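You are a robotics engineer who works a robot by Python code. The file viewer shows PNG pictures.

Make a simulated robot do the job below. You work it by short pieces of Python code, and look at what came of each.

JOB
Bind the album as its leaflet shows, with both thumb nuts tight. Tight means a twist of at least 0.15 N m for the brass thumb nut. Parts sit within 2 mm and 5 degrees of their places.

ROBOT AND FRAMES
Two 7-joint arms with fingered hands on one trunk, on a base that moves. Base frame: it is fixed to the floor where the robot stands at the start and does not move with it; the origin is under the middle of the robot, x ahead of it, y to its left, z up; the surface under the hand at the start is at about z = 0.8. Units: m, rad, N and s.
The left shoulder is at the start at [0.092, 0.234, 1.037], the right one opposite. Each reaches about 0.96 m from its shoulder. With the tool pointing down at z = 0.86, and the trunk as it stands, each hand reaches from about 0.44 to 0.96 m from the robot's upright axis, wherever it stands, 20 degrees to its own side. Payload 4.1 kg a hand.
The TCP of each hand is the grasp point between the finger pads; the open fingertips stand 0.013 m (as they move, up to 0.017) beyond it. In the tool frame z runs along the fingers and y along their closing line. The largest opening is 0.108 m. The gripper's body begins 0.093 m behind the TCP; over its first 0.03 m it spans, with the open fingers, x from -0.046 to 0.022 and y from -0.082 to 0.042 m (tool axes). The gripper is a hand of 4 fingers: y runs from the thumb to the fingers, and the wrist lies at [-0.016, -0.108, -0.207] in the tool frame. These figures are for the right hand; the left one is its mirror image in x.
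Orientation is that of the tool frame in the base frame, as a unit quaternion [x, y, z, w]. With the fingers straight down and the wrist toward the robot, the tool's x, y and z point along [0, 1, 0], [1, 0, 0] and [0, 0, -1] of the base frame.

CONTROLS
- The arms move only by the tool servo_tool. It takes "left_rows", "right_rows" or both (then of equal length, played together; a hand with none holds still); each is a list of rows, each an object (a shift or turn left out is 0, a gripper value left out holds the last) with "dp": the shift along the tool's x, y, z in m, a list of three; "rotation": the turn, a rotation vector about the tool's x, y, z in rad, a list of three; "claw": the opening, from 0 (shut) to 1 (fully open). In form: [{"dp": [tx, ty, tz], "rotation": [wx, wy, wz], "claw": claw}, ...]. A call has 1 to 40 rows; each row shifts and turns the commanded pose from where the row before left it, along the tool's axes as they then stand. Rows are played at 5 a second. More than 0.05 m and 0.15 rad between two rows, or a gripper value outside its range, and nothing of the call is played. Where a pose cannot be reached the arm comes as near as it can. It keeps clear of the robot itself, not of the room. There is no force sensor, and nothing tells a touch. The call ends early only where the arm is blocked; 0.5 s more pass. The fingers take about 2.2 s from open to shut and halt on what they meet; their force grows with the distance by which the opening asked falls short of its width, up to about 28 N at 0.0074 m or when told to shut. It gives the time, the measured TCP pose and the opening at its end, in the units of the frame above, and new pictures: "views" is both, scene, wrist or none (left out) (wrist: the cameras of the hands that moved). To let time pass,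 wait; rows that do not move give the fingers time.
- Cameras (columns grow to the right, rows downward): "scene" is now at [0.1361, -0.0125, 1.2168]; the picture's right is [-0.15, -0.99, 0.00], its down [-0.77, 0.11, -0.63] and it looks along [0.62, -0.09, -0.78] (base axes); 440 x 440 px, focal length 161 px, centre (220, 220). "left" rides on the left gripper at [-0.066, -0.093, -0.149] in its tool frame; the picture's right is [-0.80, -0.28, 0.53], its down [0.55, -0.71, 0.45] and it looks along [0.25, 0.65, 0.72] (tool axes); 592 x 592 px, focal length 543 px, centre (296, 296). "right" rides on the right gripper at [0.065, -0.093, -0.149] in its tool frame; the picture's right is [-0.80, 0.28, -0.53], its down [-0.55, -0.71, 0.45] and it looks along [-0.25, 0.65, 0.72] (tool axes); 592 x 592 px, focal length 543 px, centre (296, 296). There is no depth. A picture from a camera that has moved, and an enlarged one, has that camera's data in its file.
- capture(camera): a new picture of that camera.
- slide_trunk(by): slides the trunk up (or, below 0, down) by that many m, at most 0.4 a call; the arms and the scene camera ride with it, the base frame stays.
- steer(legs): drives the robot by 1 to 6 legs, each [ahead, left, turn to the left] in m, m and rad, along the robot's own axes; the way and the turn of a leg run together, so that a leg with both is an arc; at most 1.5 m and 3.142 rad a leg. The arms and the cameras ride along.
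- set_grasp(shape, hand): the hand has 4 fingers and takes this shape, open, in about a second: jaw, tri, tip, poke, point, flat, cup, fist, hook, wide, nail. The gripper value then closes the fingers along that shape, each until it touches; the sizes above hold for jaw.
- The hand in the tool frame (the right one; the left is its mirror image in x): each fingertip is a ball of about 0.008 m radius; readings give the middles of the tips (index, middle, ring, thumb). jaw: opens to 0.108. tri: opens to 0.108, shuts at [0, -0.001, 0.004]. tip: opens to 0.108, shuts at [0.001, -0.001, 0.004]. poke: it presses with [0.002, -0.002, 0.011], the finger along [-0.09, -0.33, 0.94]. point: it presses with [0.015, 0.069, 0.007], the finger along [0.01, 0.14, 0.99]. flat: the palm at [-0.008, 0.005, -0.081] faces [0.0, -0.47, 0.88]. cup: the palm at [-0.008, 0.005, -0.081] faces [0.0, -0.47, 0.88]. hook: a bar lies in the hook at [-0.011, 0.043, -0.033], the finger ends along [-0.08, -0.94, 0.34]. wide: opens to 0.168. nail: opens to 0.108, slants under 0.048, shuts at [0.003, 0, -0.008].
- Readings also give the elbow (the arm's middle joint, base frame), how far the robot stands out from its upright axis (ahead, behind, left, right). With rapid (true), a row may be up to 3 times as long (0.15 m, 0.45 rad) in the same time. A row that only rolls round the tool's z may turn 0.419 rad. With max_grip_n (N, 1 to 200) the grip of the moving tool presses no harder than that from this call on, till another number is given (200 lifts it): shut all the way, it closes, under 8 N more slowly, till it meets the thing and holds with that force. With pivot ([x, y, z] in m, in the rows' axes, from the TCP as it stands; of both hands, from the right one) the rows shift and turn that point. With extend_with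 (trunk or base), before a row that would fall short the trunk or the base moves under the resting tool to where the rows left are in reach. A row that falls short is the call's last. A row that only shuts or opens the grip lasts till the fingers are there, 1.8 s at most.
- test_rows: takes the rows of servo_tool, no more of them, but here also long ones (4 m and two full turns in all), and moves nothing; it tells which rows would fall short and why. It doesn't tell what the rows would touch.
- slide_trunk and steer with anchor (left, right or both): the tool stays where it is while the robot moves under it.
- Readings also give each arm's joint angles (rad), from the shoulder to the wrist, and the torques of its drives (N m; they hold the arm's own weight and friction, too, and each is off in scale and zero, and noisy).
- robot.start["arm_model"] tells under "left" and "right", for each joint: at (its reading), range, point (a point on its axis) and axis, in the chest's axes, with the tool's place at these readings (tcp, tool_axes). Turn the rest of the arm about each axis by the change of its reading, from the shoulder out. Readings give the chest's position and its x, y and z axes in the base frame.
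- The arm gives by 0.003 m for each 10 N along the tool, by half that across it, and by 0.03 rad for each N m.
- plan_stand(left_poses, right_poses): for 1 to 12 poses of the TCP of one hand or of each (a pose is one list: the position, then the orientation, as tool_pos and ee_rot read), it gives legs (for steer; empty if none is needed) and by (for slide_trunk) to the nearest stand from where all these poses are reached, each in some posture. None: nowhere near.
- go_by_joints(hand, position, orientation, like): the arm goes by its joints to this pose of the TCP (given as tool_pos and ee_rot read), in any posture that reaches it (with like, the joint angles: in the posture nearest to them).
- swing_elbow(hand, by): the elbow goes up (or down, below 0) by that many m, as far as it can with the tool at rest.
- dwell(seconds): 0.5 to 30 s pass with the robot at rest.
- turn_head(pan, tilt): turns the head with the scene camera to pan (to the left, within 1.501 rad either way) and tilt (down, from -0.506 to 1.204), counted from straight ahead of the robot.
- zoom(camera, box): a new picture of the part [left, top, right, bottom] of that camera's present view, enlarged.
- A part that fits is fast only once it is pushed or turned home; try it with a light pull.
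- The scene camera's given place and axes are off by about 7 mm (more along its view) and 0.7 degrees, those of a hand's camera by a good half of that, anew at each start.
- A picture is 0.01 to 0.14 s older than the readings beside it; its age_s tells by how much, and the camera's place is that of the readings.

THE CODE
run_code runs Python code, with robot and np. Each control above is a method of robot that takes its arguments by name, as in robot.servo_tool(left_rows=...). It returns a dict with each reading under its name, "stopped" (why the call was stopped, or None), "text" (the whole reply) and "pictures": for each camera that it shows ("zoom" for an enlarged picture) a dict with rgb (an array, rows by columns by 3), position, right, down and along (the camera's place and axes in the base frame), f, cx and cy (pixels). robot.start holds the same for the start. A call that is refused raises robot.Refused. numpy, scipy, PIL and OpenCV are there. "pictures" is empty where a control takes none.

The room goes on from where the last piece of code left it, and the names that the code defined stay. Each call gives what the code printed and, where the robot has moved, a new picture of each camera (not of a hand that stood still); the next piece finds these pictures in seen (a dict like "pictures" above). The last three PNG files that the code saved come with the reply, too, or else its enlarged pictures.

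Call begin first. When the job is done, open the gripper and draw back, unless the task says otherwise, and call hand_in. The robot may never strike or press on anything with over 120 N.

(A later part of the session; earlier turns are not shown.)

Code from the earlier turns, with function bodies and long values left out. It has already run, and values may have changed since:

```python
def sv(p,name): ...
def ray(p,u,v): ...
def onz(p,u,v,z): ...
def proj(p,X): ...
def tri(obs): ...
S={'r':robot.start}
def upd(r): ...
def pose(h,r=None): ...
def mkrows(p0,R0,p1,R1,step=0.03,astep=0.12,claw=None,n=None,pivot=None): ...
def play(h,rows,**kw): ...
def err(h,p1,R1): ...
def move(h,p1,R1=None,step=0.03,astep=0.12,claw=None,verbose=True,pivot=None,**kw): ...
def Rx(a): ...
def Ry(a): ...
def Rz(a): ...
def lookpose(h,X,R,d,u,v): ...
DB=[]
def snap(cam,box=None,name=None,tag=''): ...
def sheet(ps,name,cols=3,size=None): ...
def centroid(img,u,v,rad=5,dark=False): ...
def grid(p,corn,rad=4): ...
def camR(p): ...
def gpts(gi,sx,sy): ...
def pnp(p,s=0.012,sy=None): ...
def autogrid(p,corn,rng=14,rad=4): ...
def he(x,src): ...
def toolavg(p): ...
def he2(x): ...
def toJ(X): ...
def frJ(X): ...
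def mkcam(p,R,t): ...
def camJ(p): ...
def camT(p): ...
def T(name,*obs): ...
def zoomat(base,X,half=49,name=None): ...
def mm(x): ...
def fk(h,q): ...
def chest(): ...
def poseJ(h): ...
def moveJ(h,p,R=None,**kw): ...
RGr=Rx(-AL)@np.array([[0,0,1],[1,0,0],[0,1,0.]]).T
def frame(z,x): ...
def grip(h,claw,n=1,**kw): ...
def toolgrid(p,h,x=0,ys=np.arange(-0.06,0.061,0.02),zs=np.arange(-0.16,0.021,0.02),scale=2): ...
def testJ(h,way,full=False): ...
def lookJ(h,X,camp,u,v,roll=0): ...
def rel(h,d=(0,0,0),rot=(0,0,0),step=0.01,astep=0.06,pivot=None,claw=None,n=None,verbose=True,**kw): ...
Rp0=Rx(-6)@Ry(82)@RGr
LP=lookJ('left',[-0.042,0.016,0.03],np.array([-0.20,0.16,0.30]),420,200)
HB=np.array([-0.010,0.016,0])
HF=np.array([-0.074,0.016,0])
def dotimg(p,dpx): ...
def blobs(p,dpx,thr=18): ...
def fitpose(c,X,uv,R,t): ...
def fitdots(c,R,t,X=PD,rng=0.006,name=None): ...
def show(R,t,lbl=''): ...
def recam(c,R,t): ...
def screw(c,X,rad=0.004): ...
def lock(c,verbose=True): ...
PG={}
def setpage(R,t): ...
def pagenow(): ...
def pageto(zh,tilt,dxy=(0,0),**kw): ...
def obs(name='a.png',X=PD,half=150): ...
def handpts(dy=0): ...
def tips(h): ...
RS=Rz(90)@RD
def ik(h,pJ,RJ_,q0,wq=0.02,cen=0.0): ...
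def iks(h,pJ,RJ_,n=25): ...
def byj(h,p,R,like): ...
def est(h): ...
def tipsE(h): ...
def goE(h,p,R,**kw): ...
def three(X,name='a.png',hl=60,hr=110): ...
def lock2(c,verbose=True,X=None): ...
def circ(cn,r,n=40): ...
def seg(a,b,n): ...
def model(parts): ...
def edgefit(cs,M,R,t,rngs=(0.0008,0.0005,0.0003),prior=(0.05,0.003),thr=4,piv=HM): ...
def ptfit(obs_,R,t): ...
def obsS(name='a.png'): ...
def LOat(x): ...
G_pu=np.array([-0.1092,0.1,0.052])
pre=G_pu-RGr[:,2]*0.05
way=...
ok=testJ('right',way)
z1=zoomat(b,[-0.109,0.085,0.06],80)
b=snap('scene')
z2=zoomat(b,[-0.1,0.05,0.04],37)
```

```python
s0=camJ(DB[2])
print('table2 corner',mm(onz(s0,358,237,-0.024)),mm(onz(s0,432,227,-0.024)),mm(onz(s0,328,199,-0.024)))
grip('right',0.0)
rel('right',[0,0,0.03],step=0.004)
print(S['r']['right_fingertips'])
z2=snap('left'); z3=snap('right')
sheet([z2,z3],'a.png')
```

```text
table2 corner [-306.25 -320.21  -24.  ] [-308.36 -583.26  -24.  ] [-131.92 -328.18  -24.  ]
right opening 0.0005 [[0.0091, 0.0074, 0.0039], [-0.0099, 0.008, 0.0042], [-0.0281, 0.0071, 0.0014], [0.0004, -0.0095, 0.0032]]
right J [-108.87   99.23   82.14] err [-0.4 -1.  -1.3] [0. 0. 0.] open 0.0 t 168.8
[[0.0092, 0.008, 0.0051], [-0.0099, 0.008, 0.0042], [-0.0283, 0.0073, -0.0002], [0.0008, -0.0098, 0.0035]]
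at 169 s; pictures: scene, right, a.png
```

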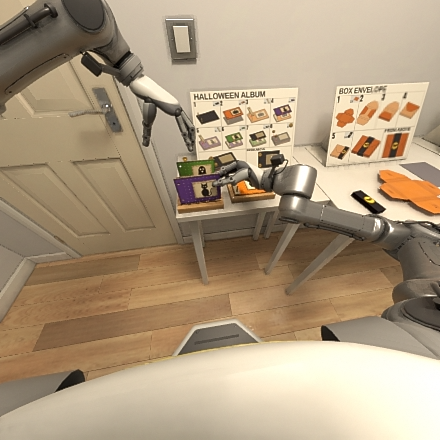

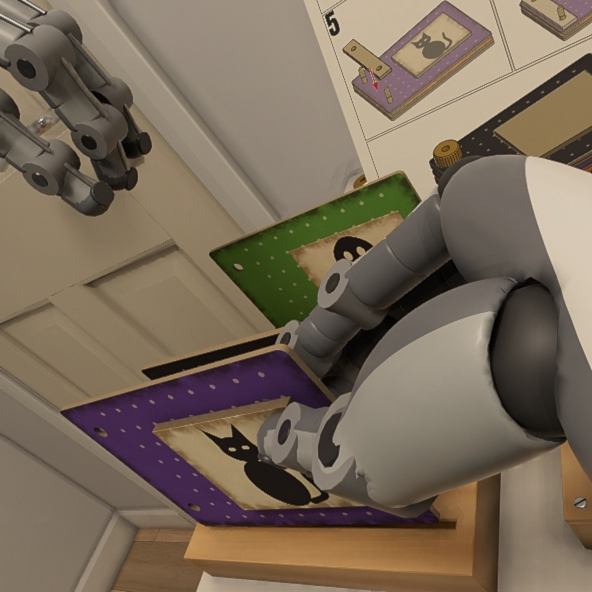

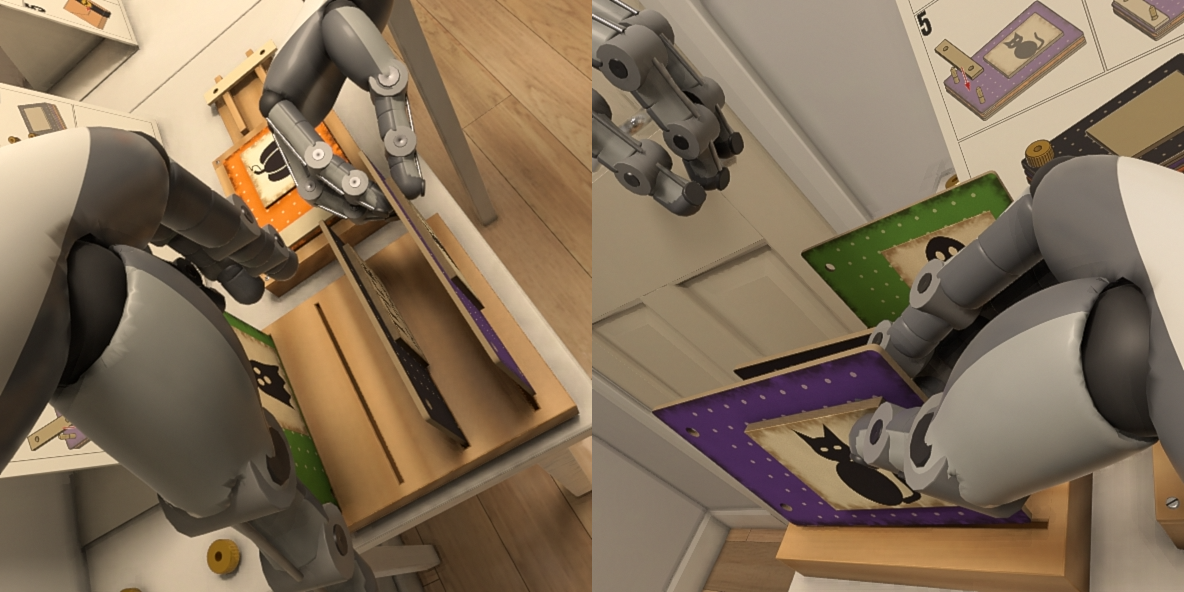

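```python
moveJ('left',[-0.12,0.38,0.26],LP[1])
rel('right',[0,0,0.09],step=0.01)
Rp1=Rx(-6)@Ry(89)@RGr
way=[([-0.06,-0.09,0.18],RGr),([-0.03,-0.095,0.14],Rp1),([-0.02,-0.096,0.09],Rp1)]
if testJ('right',way):
    moveJ('right',*way[0],step=0.015); moveJ('right',*way[1],astep=0.06); moveJ('right',*way[2],step=0.01)
    print(S['r']['right_fingertips'],S['r']['right_joint angles'],toJ(S['r']['right_elbow']))
    moveJ('left',[-0.10,0.26,0.22],LP[1]); moveJ('left',*LP)
    zr=snap('right',[40,300,332,592]); b=snap('left'); zl=zoomat(b,[-0.042,-0.025,0.06],150)
    sheet([zr,zl],'a.png')
```

```text
left at [0.3408 0.2179 1.0829] err mm [-0.9 -0.1 -2.1] deg [ 0.07 -0.32  0.03] open 0.1079 t 171.6
right J [-108.71  100.63  172.04] err [-0.9  1.5 -0.2] [-0.15  0.09  0.04] open 0.0 t 173.9
[1, 5, 6] every row is in reach
right at [ 0.5211 -0.2231  1.005 ] err mm [ 1.8 -1.8  0. ] deg [-0.02 -0.12  0.16] open 0.0 t 177.2
right at [ 0.5485 -0.218   0.9646] err mm [-1.1  0.5 -0.4] deg [-0.02 -0.09  0.16] open 0.0 t 182.9
right at [ 0.5588 -0.2165  0.9159] err mm [-0.7  0.4  0.9] deg [ 0.09 -0.15 -0.09] open 0.0 t 184.6
[[0.0094, 0.0068, 0.005], [-0.0104, 0.0075, 0.0043], [-0.0272, 0.007, 0.0], [0.0008, -0.0098, 0.0035]] [1.22, 1.152, -0.941, 1.368, 2.358, -1.62, 1.778] [-0.307  -0.3592  0.2135]
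left at [0.3931 0.1069 1.0449] err mm [ 1.5 -0.1 -0.1] deg [0.02 0.19 0.11] open 0.1079 t 186.9
left at [0.422  0.0065 0.9711] err mm [-1.5  0.4  3.4] deg [0.02 0.19 0.11] open 0.1079 t 188.5
at 189 s; pictures: scene, right, left, a.png
```

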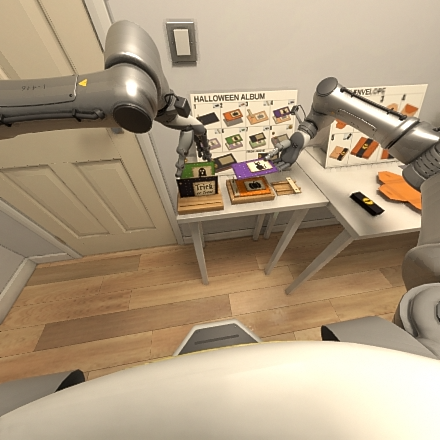

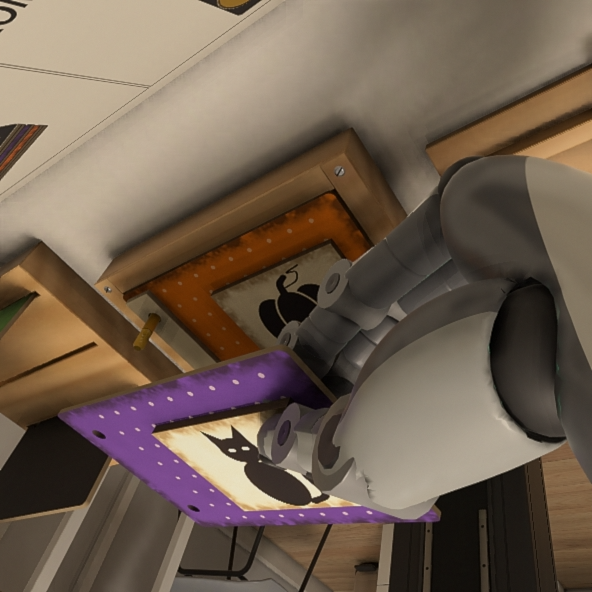

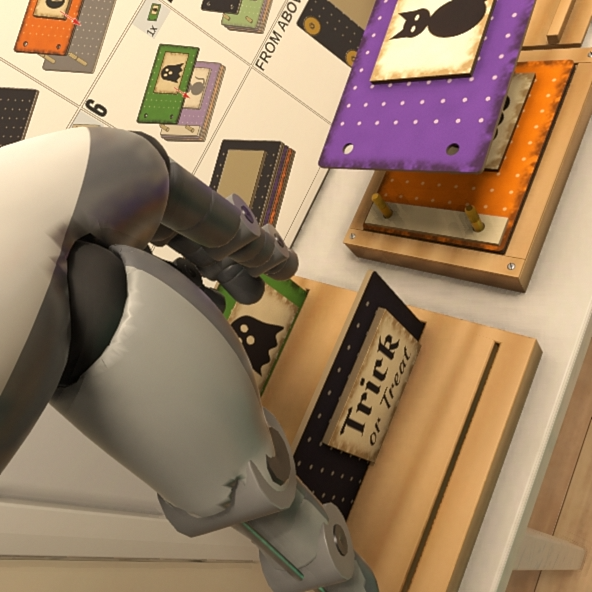

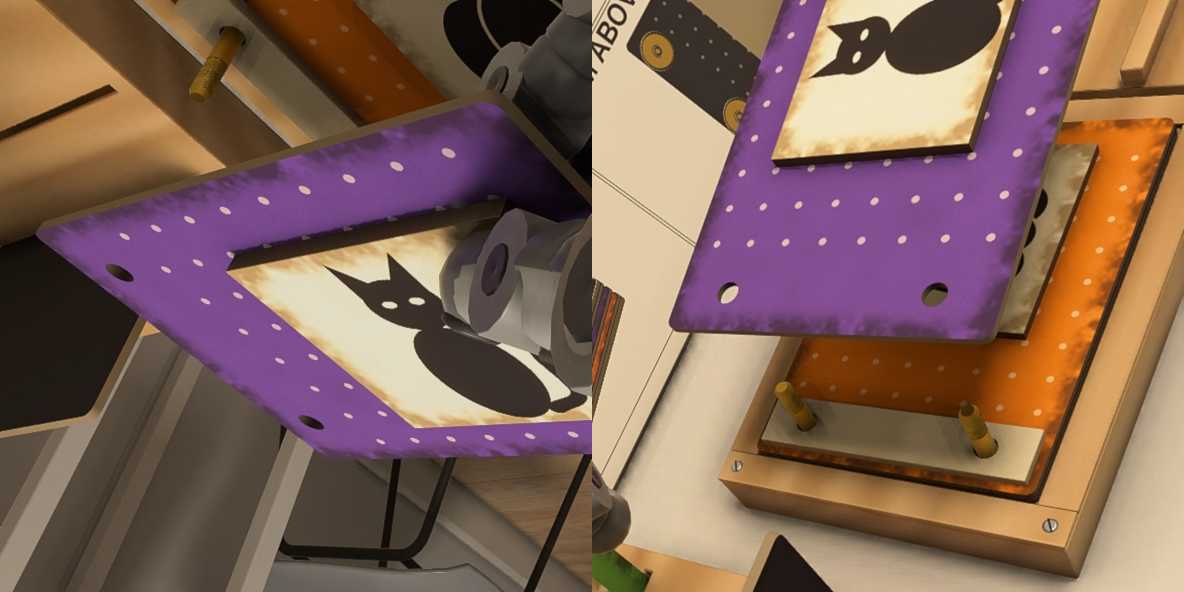

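```python
def initpage(zl,uv,ij):
    c=lock(camJ(zl)); X=gpts(np.array(ij,float),.012,.012); tp,tR=poseJ('right')
    R,t,e=fitpose(c,X,np.array(uv,float),np.eye(3),tp+[0.018,0.095,-0.01]); print(e)
    R,t,n,e=fitdots(c,R,t,rng=0.002); show(R,t,'init'); print(n,e); setpage(R,t)
initpage(zl,[(717-592,244),(991-592,237.5),(1044-592,70),(754-592,140)],[(0,0),(0,7),(4,7),(3,0)])
pageto(0.038,10,step=0.006)
obs()
```

```text
screws 2 corr [-0.21 -0.23 -0.57] res [-0.03 -0.03  0.05  0.04]
[1.087  0.1901 0.1974 0.866 ]
init HB [-14.18  14.81  79.8 ] HF [-78.11  12.36  81.61] rpy [-5.36  1.62  2.2 ]
26 0.08313812048083155
right J [-19.02 -94.6   57.04] err [ 1.7 -1.7 -0.9] [0.38 0.2  0.15] open 0.0 t 190.2
screws 2 corr [ 0.47 -0.27 -0.44] res [-0.06 -0.03  0.07  0.03]
left  HB [-6.31 15.92 39.29] HF [-70.22  16.7   36.01] rpy [-9.91 -2.94 -0.7 ]
   dots 30 0.1
right HB [-6.4  15.65 38.43] HF [-70.32  16.43  35.19] rpy [-9.93 -2.9  -0.7 ]
at 190 s; pictures: scene, right, a.png
```

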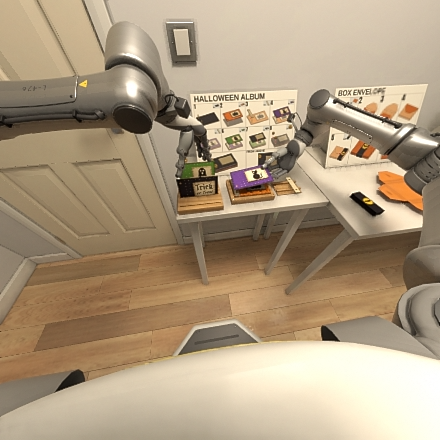

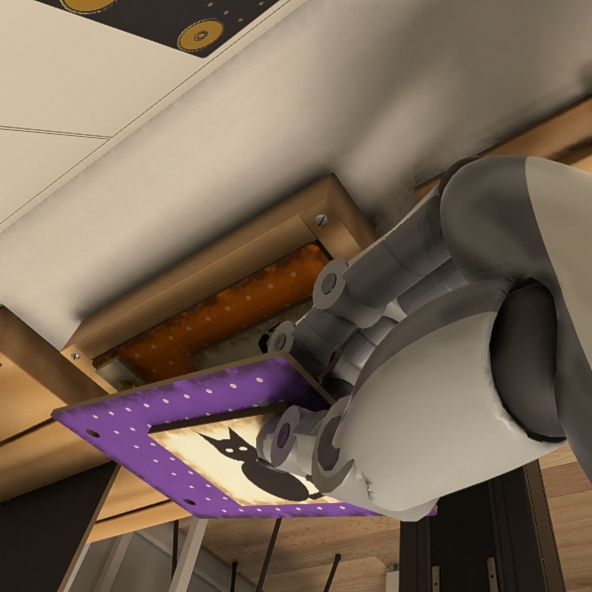

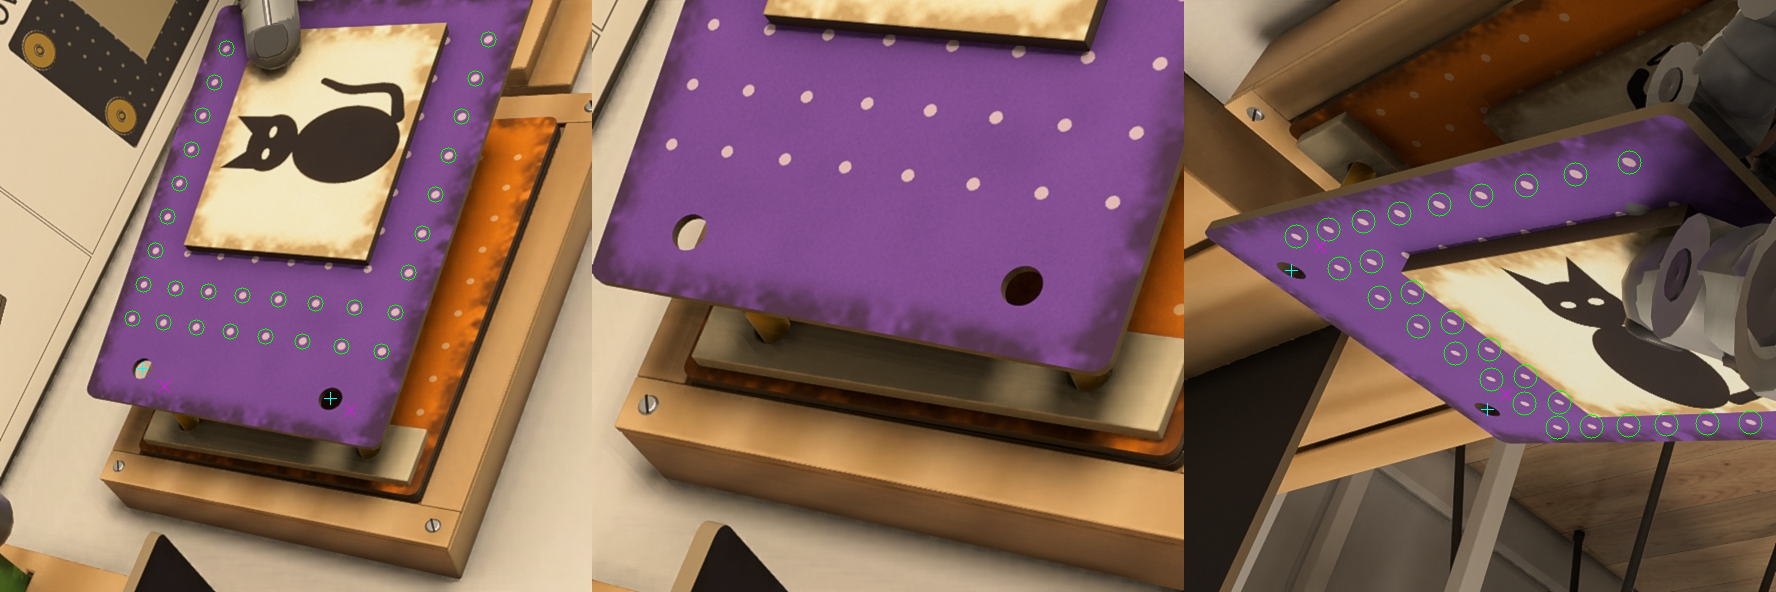

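```python
print(S['r']['right_fingertips'])
pageto(0.036,10,step=0.002,astep=0.02)
print(S['r']['right_fingertips'])
obs()
upd(robot.dwell(seconds=1.5)); print(S['r']['right_fingertips'])
obs()
```

```text
[[0.0107, 0.0057, 0.0044], [-0.0104, 0.0075, 0.0043], [-0.0286, 0.0067, 0.0008], [0.0012, -0.0095, 0.0029]]
right J [-21.19 -93.41  54.54] err [-0.8  1.   0.1] [-0.11 -0.04 -0.04] open 0.0 t 191.3
[[0.0107, 0.0057, 0.0044], [-0.0086, 0.0065, 0.0042], [-0.0286, 0.0067, 0.0008], [0.0012, -0.0095, 0.0029]]
screws 2 corr [ 0.52 -0.24 -0.42] res [-0.06 -0.03  0.06  0.03]
left  HB [-9.01 16.86 36.29] HF [-73.01  17.02  35.8 ] rpy [-10.07  -0.44  -0.15]
   dots 30 0.09
right HB [-9.9  16.69 35.31] HF [-73.89  16.86  34.9 ] rpy [-10.13  -0.37  -0.15]
[[0.0107, 0.0057, 0.0044], [-0.0086, 0.0065, 0.0042], [-0.0286, 0.0067, 0.0008], [0.0012, -0.0095, 0.0029]]
screws 2 corr [ 0.58 -0.32 -0.52] res [-0.06 -0.05  0.08  0.05]
left  HB [-8.6  16.83 35.85] HF [-72.6   17.24  35.69] rpy [-10.29  -0.14  -0.37]
   dots 30 0.1
right HB [-9.55 16.56 34.78] HF [-73.55  16.97  34.66] rpy [-10.41  -0.11  -0.37]
at 193 s; pictures: scene, right, a.png
```

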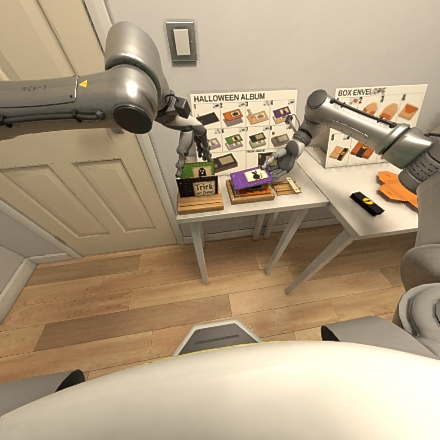

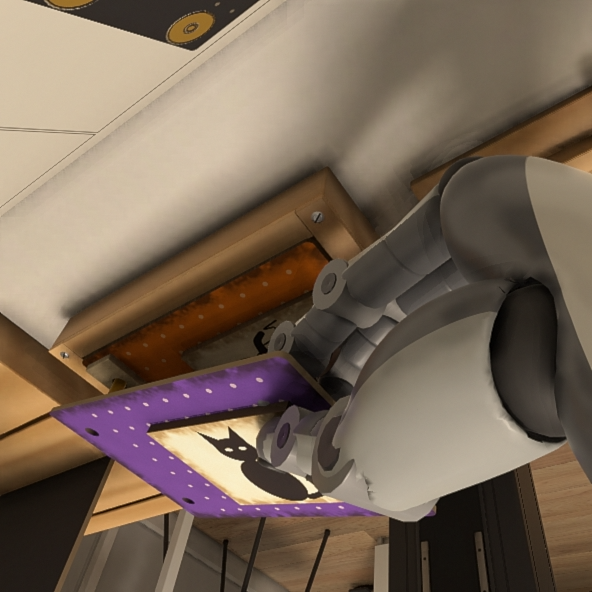

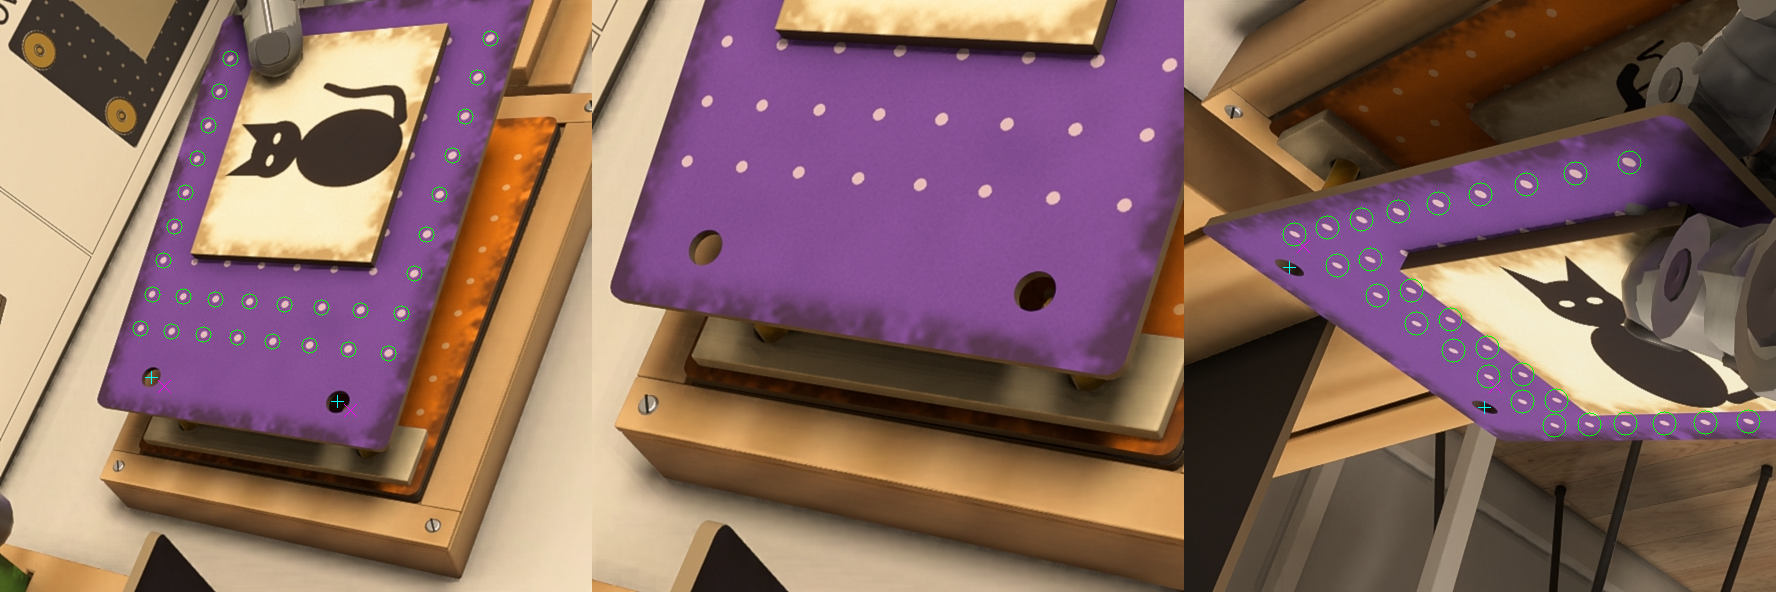

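```python
def off(): 
    R,t=PG['RJ'],PG['tJ']; return max(np.linalg.norm((R@(H+[0,0,-0.00125])+t-H)[:2]) for H in (HB,HF))
for i in range(3):
    pageto(0.033,10,step=0.002,astep=0.02); obs(); print('off',off())
    if off()<0.0008: break
if off()<0.0008:
    pageto(0.025,11,step=0.0012); obs('b.png'); handpts()
```

```text
right J [-21.85 -93.96  51.14] err [-0.   0.1 -0.1] [-0.12 -0.16  0.23] open 0.0 t 193.7
screws 2 corr [ 0.46 -0.2  -0.34] res [-0.05 -0.01  0.06  0.01]
left  HB [-15.21  16.77  32.83] HF [-78.94  15.72  38.59] rpy [-9.1   5.16  0.94]
   dots 30 0.1
right HB [-15.6   16.23  31.78] HF [-79.33  15.17  37.55] rpy [-9.17  5.17  0.96]
off 0.005345978020576746
right J [-20.26 -95.    51.24] err [-0.2 -0.9 -0.9] [ 0.07  0.21 -0.37] open 0.0 t 197.4
screws 2 corr [-0.22  0.33 -0.44] res [-0.02  0.03  0.03 -0.02]
left  HB [-7.34 15.45 33.47] HF [-71.31  16.54  32.23] rpy [-9.29 -1.11 -0.97]
   dots 30 0.12
right HB [-7.91 14.94 33.22] HF [-71.89  16.13  31.98] rpy [-9.3  -1.11 -1.07]
off 0.002787071557907093
right J [-20.59 -94.29  54.14] err [ 0.1 -0.1  1.8] [0.06 0.13 0.25] open 0.0 t 198.3
screws 2 corr [ 0.03  0.45 -0.25] res [-0.01 -0.    0.    0.02]
left  HB [-9.31 15.71 30.3 ] HF [-73.29  15.36  28.92] rpy [-12.02  -1.23   0.32]
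   dots 30 0.08
right HB [-10.34  15.46  29.88] HF [-74.32  15.04  28.49] rpy [-12.1   -1.25   0.38]
off 0.0011676991745231983
at 198 s; pictures: scene, right, a.png
```

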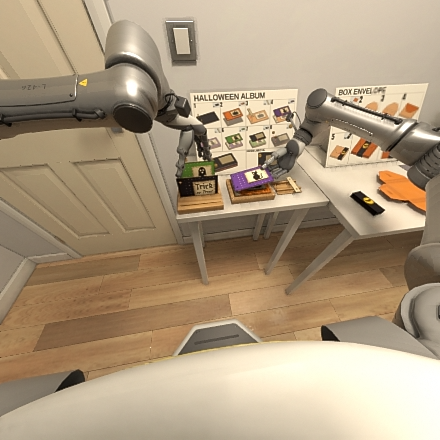

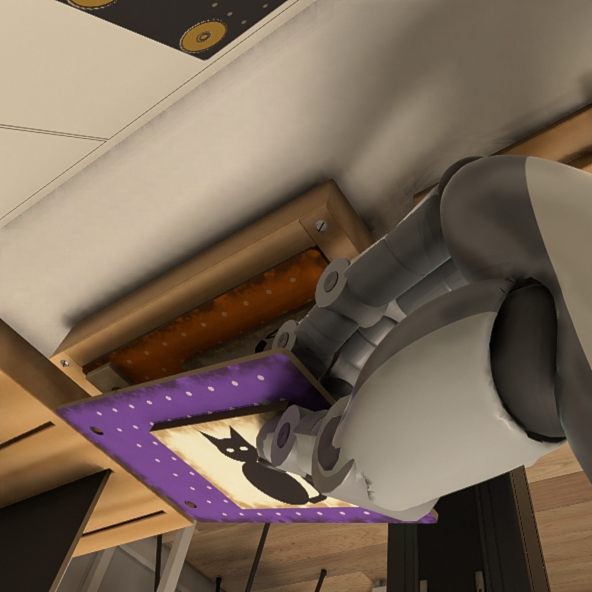

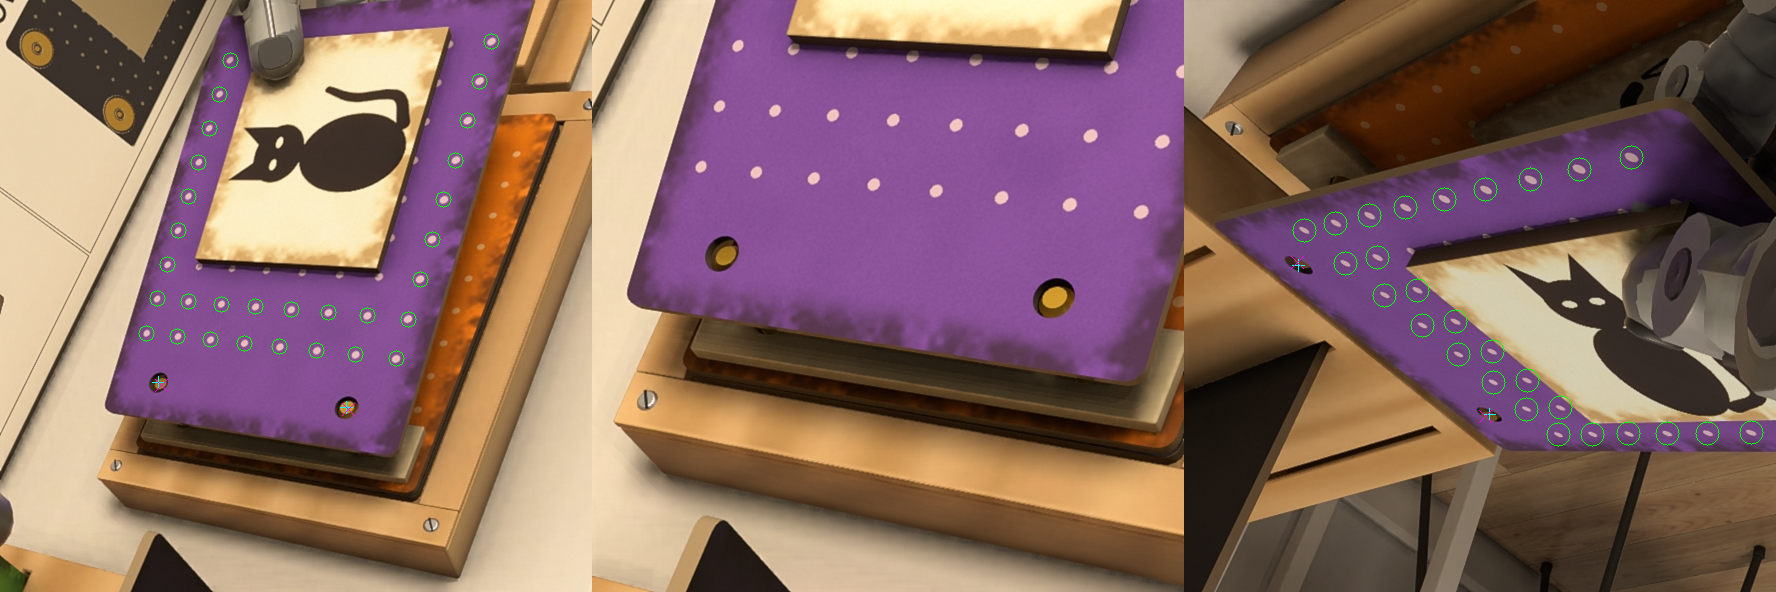

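```python
pageto(0.023,12.5,step=0.0015,astep=0.01); obs(); handpts(); print(S['r']['right_fingertips'])
```

```text
right J [-20.77 -92.59  46.14] err [ 0.6  0.9 -1.8] [-0.12  0.   -0.16] open 0.0 t 199.8
screws 2 corr [-0.08  0.45 -0.16] res [ 0.    0.02 -0.   -0.  ]
left  HB [-10.42  16.35  20.79] HF [-74.41  16.07  21.34] rpy [-13.58   0.49   0.25]
   dots 30 0.09
right HB [-11.17  15.84  19.96] HF [-75.17  15.56  20.49] rpy [-13.66   0.48   0.25]
[[-33.0, -90.0, 27.0], [-28.0, -107.0, 14.0], [-23.0, -121.0, 8.0], [-19.0, -135.0, 3.0], [-43.0, -117.0, 18.0], [-39.0, -130.0, 13.0], [-34.0, -146.0, 9.0], [-2.0, -184.0, 19.0], [-24.0, -197.0, 23.0]]
[[0.01, 0.0074, 0.0044], [-0.0086, 0.0065, 0.0042], [-0.0279, 0.0061, 0.0007], [0.0012, -0.0095, 0.0029]]
at 200 s; pictures: scene, right, a.png
```

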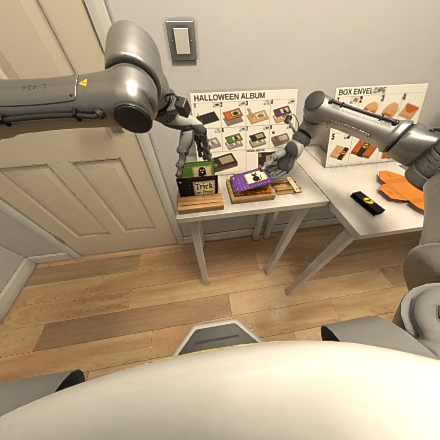

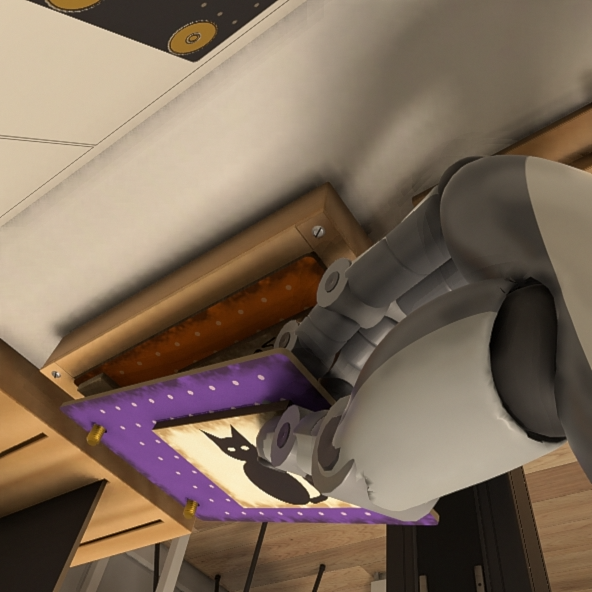

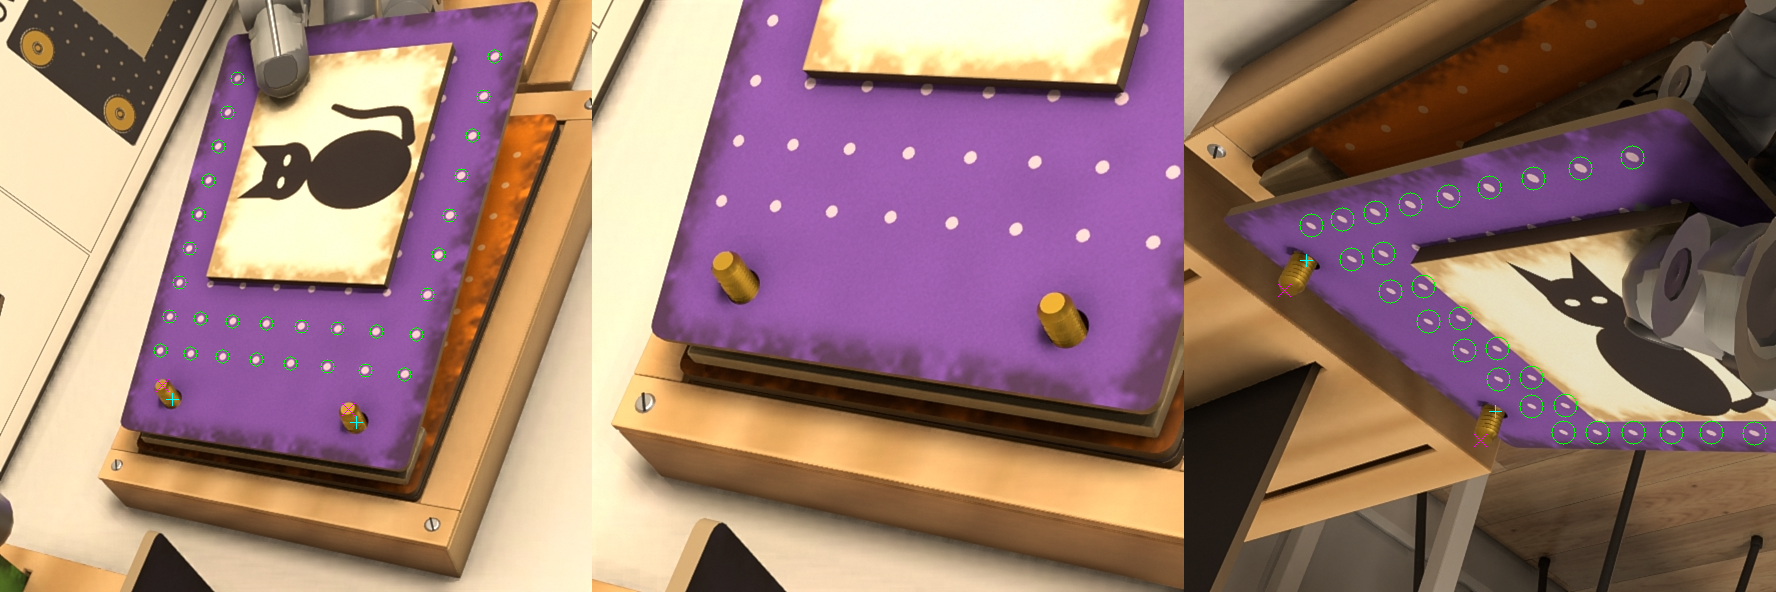

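```python
pageto(0.017,16,step=0.0015,astep=0.01); handpts()
def letdown(zs,name='a.png'):
    "zs: top of what lies under the page"
    rel('right',[0,0,0.004],claw=0.16,n=4); grip('right',0.16); handpts(0.008)
    t0=tipsE('right')[0]; print(mm(t0))
    rel('right',[0,-0.094-t0[1],max(0.022,zs+0.017)-t0[2]],[-19,0,0],pivot=t0,step=0.002,astep=0.04); handpts(0.008)
    b=snap('scene'); z1=zoomat(b,[-0.042,-0.07,0.03],37)
    t0=tipsE('right')[0]; print(mm(t0))
    rel('right',[0,-0.111-t0[1],max(0.0155,zs+0.0105)-t0[2]],[-9,0,0],pivot=t0,step=0.002,astep=0.04); handpts(0.008)
    t0=tipsE('right')[0]; print(mm(t0))
    rel('right',[0,-0.128-t0[1],-0.001],step=0.0015); handpts(0.008)
    b=snap('scene'); z3=zoomat(b,[-0.042,-0.07,0.03],37)
    b=snap('left'); z2=zoomat(b,[-0.042,-0.04,0.01],150)
    sheet([z1,z2,z3],name); return z2
z2=letdown(0.007)
c=lock(camJ(z2)); R2,t2,n,e=fitdots(c,np.eye(3),np.array([0,0,0.0095]),rng=0.003); show(R2,t2,'purple'); print(n,e,mm(R2@[-0.042,-0.042,0]+t2))
```

```text
right J [-22.16 -91.6   48.84] err [-1.1 -0.2  2.1] [ 0.4  -0.14  0.27] open 0.0 t 201.3
[[-34.0, -90.0, 29.0], [-29.0, -107.0, 17.0], [-24.0, -121.0, 12.0], [-20.0, -136.0, 8.0], [-44.0, -117.0, 21.0], [-40.0, -131.0, 17.0], [-35.0, -146.0, 14.0], [-3.0, -184.0, 25.0], [-25.0, -196.0, 29.0]]
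right J [-20.53 -91.31  52.74] err [ 1.6  0.3 -0.1] [0. 0. 0.] open 0.0179 t 202.6
right opening 0.0175 [[0.009, 0.0158, 0.0042], [-0.0092, 0.0165, 0.0051], [-0.0272, 0.0176, -0.0005], [-0.0001, -0.0174, 0.0036]]
[[-32.0, -92.0, 25.0], [-27.0, -109.0, 13.0], [-22.0, -123.0, 8.0], [-18.0, -138.0, 4.0], [-42.0, -118.0, 17.0], [-38.0, -132.0, 13.0], [-33.0, -148.0, 10.0], [-1.0, -186.0, 21.0], [-23.0, -198.0, 26.0]]
[-13.48 -88.68  35.73]
right J [-21.08 -92.2   40.24] err [-0.4 -1.2 -0.6] [-0.42 -0.15 -0.41] open 0.0178 t 205.3
[[-32.0, -102.0, 15.0], [-27.0, -122.0, 9.0], [-23.0, -137.0, 9.0], [-18.0, -152.0, 10.0], [-43.0, -129.0, 16.0], [-39.0, -144.0, 16.0], [-34.0, -160.0, 19.0], [-2.0, -192.0, 42.0], [-24.0, -202.0, 50.0]]
[-13.46 -94.79  23.37]
right J [ -21.22 -104.16   34.54] err [-0.1  1.6  0.8] [0.48 0.15 0.26] open 0.0178 t 207.2
[[-33.0, -117.0, 11.0], [-27.0, -138.0, 8.0], [-23.0, -153.0, 10.0], [-18.0, -168.0, 13.0], [-43.0, -145.0, 16.0], [-39.0, -159.0, 19.0], [-34.0, -174.0, 23.0], [-2.0, -203.0, 51.0], [-24.0, -211.0, 61.0]]
[ -13.7  -110.62   17.94]
right J [ -21.06 -122.81   32.54] err [ 0.2 -1.3 -1. ] [-0.25 -0.    0.02] open 0.0178 t 210.0
[[-32.0, -136.0, 9.0], [-27.0, -157.0, 6.0], [-23.0, -172.0, 8.0], [-18.0, -187.0, 11.0], [-43.0, -163.0, 14.0], [-39.0, -178.0, 17.0], [-34.0, -193.0, 22.0], [-2.0, -221.0, 50.0], [-24.0, -230.0, 59.0]]
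screws 2 corr [-0.    0.43 -0.22] res [-0.    0.01  0.    0.  ]
purple HB [-9.89 15.98  9.12] HF [-73.89  15.84   9.14] rpy [0.16 0.02 0.13]
30 0.07789370344403089 [-41.75 -42.09   8.97]
at 210 s; pictures: scene, right, a.png
```

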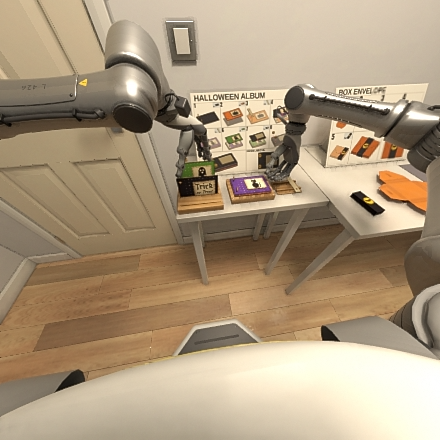

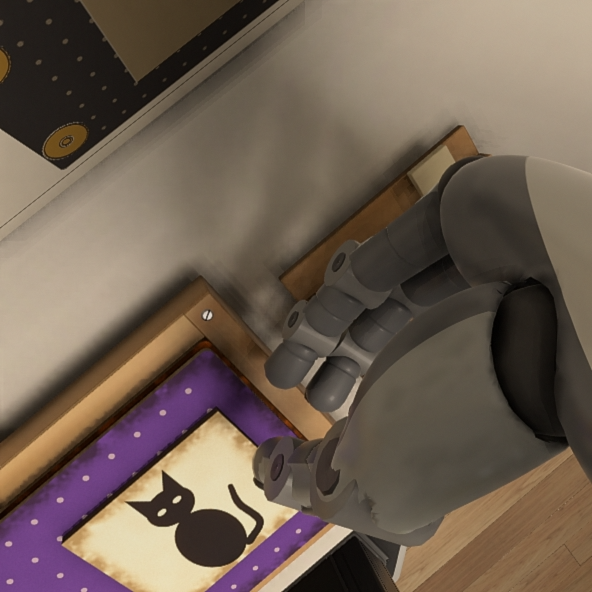

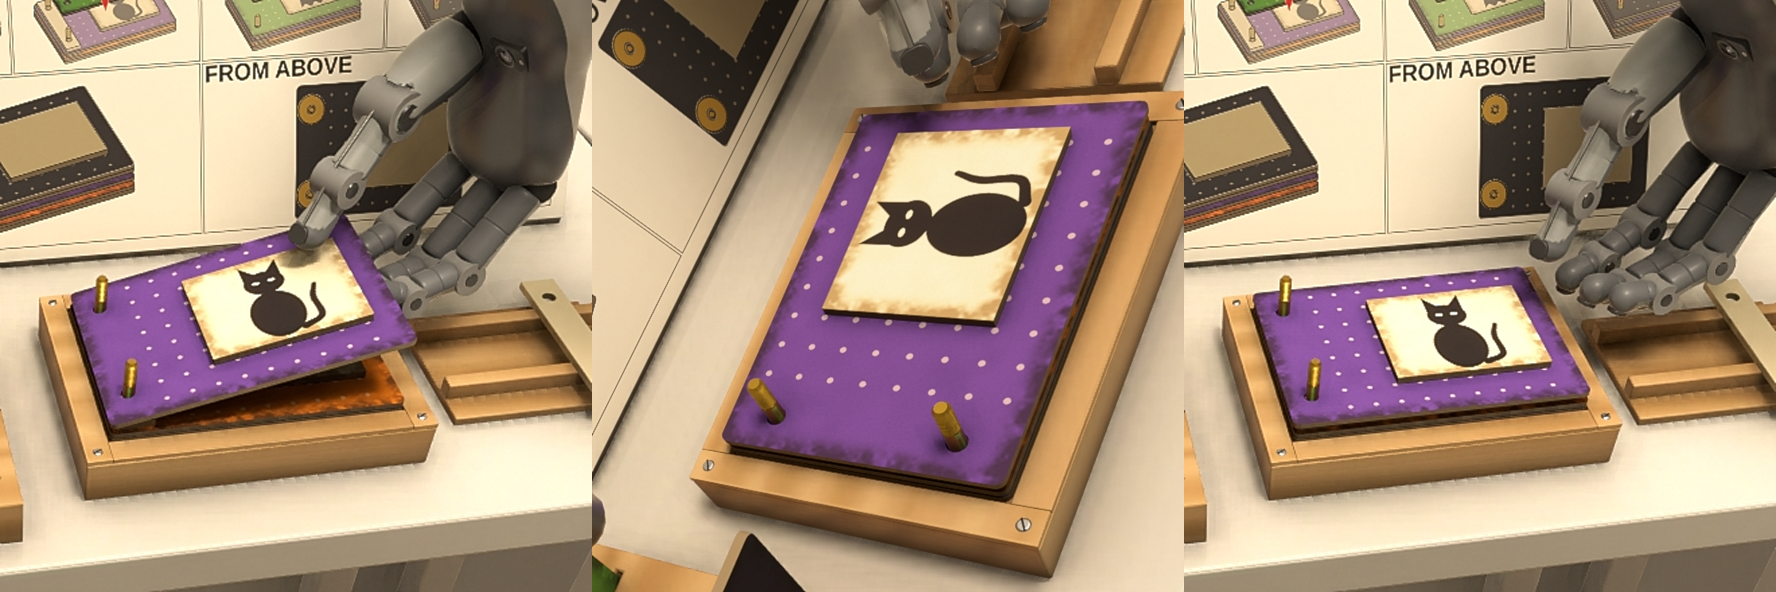

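```python
TOP={'R':R2,'t':t2}
rel('right',[0,-0.01,0.08],step=0.015)
way=[([-0.0425,-0.2208,0.11],RS),([-0.0425,-0.2208,0.04],RS),([-0.042,-0.2208,-0.005],RS),([-0.042,-0.2208,0.06],RS),([-0.042,0.016,0.06],RS),([-0.042,0.016,0.015],RS)]
if testJ('right',way):
    moveJ('right',*way[0]); upd(robot.set_grasp(shape='tri',hand='right')); moveJ('right',*way[1],step=0.015,claw=0.23); grip('right',0.23)
    LF2=lookJ('left',[-0.042,-0.075,0.0],np.array([-0.31,0.016,0.33]),420,230)
    moveJ('left',[-0.15,0.14,0.2],LF2[1]); moveJ('left',*LF2)
    goE('right',[-0.0425,-0.2208,0.008],RS,step=0.006)
    print(mm(tipsE('right')),S['r']['right_joint angles'])
    Z=three([-0.05,-0.217,-0.005],'a.png')
```

```text
right J [ -21.68 -131.44  113.64] err [-0.6  1.4  1.1] [0. 0. 0.] open 0.0178 t 211.6
[6, 7, 8, 9, 11, 12] every row is in reach
right at [ 0.5697 -0.3432  0.9345] err mm [ 0.2  0.1 -0.5] deg [ 0.13 -0.1   0.21] open 0.0178 t 217.1
right at [ 0.5695 -0.3438  0.8642] err mm [ 0.  -0.5 -0.8] deg [ 0.11  0.01 -0.03] open 0.0304 t 219.6
right opening 0.0235 [[0.0086, 0.0194, 0.004], [-0.0088, 0.0179, 0.0035], [-0.0271, -0.0066, -0.0596], [-0.0006, -0.0173, 0.0031]]
left at [ 0.3731 -0.0198  1.0246] err mm [-0.7  1.9 -0.4] deg [-0.18 -0.44 -0.02] open 0.1079 t 221.6
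left at [ 0.3515 -0.1269  1.0053] err mm [-0.4 -0.1  0.2] deg [ 0.25  0.28 -0.02] open 0.1079 t 222.9
right J [ -43.16 -221.74   10.54] err [-0.4 -0.2  1.6] [0.1  0.06 0.13] open 0.0242 t 224.6
[[ -53.89 -200.86    6.59]
 [ -34.19 -201.13    6.88]
 [ -17.15 -228.91   70.44]
 [ -42.23 -241.84    8.32]] [0.981, 1.278, -0.717, 1.59, 2.086, -1.456, -1.063]
at 225 s; pictures: scene, right, left, a.png
```

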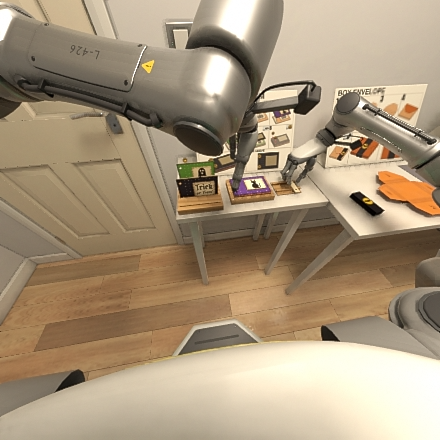

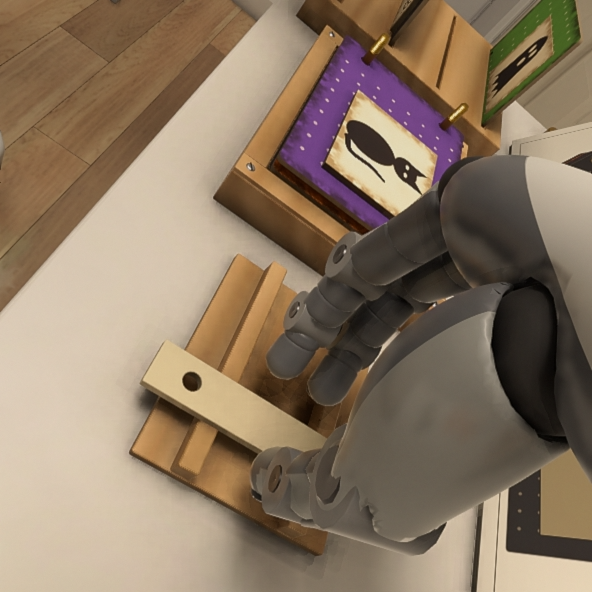

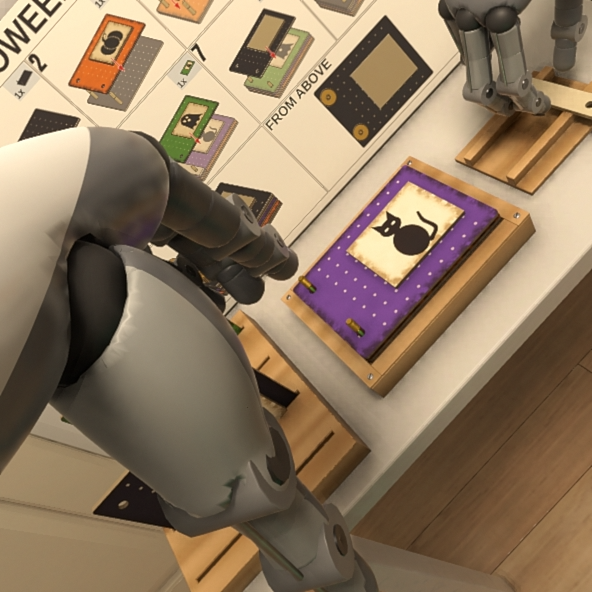

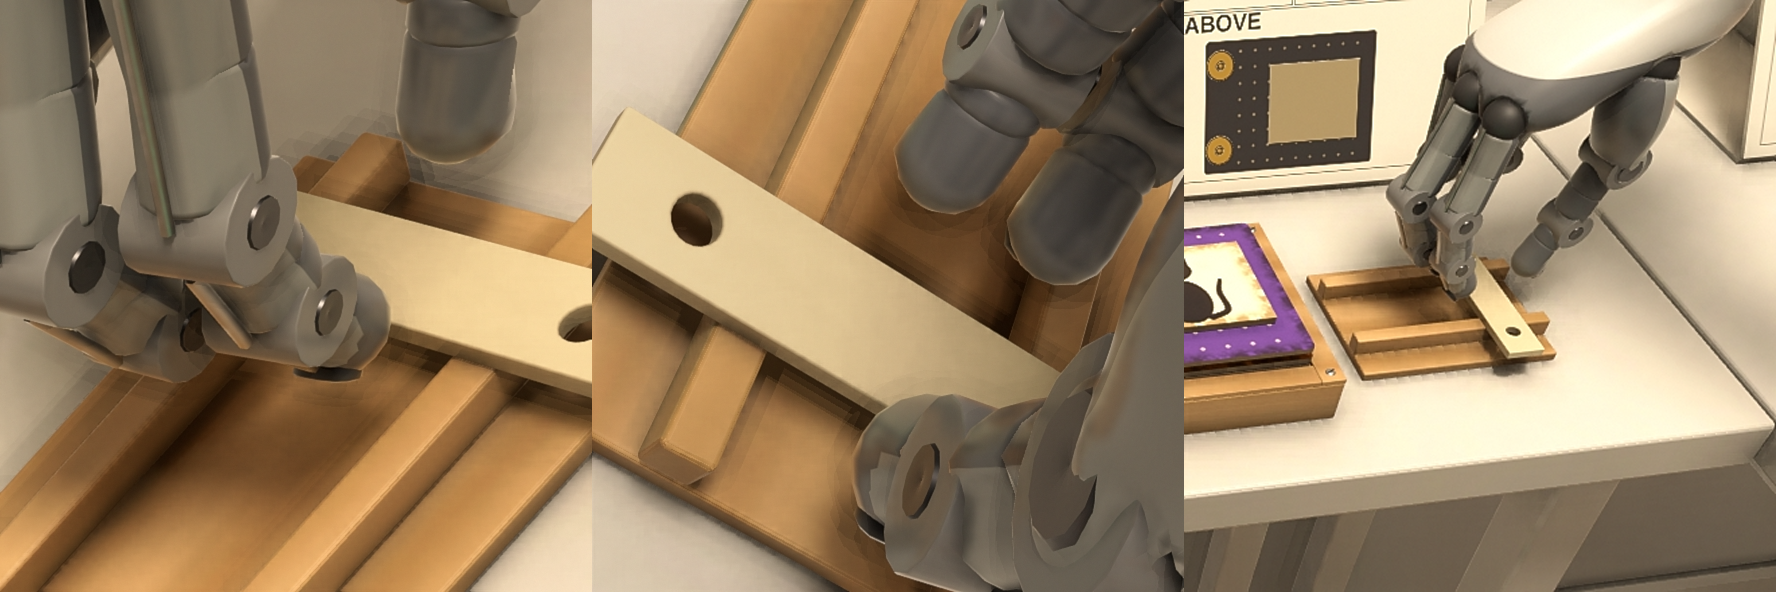

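```python
cr=camJ(Z[1]); cl=camJ(Z[0])
for n_,(u,v) in dict(Fend_out=(56,437),Fend_in=(117,470),F_in1=(228,222),F_out1=(183,193),F_in2=(292,30),B_in=(421,330),B_in2=(441,272)).items(): print(n_,mm(onz(cr,u,v,-0.011)))
for n_,(u,v) in dict(F_in=(452,362),F_in2=(250,587),F_out=(494,372),B_in=(404,140)).items(): print(n_,mm(onz(cl,u,v,-0.011)))
print(mm(onz(cr,104.5,220,-0.007)))
```

```text
Fend_out [ -70.02 -246.88  -11.  ]
Fend_in [ -61.39 -246.78  -11.  ]
F_in1 [ -61.08 -209.31  -11.  ]
F_out1 [ -68.61 -209.16  -11.  ]
F_in2 [ -63.97 -174.74  -11.  ]
B_in [ -27.95 -207.69  -11.  ]
B_in2 [ -27.64 -197.41  -11.  ]
F_in [ -60.45 -212.26  -11.  ]
F_in2 [ -60.74 -166.19  -11.  ]
F_out [ -67.5 -212.7  -11. ]
B_in [ -23.54 -247.53  -11.  ]
[ -77.48 -221.03   -7.  ]
at 225 s; pictures: none, as the robot has not moved
```

```python
rel('right',[0.001,0.0004,-0.0155],step=0.002)
print(mm(tipsE('right')))
three([-0.05,-0.217,-0.005],'a.png')
grip('right',0.0,max_grip_n=8)
print(mm(tipsE('right')))
rel('right',[0,0,0.02],step=0.004); rel('right',[0,0,0.04],step=0.01)
print(S['r']['right_fingertips'])
```

```text
right J [ -42.98 -221.07   -5.36] err [-0.8  0.3 -0.4] [-0.11  0.01 -0.11] open 0.0242 t 226.4
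[[ -53.9  -200.82   -9.42]
 [ -34.2  -201.12   -9.13]
 [ -17.18 -228.86   54.45]
 [ -42.29 -241.82   -7.65]]
right opening 0.0126 [[0.0093, 0.0147, 0.0057], [-0.0088, 0.0149, 0.0035], [-0.027, -0.0067, -0.0637], [0.0004, -0.0152, 0.0027]]
[[ -52.94 -206.42  -10.93]
 [ -34.83 -206.21   -8.73]
 [ -16.6  -227.86   58.44]
 [ -44.02 -236.32   -7.95]]
right J [ -41.92 -221.76   14.44] err [ 1.1 -0.6 -0.3] [0. 0. 0.] open 0.0124 t 229.4
right J [ -42.88 -220.68   54.74] err [-1.   1.1  0.3] [0. 0. 0.] open 0.0133 t 230.9
[[0.0088, 0.0153, 0.0034], [-0.0093, 0.0151, 0.0045], [-0.0267, -0.0046, -0.071], [0.0004, -0.0152, 0.0027]]
at 231 s; pictures: scene, right, a.png
```

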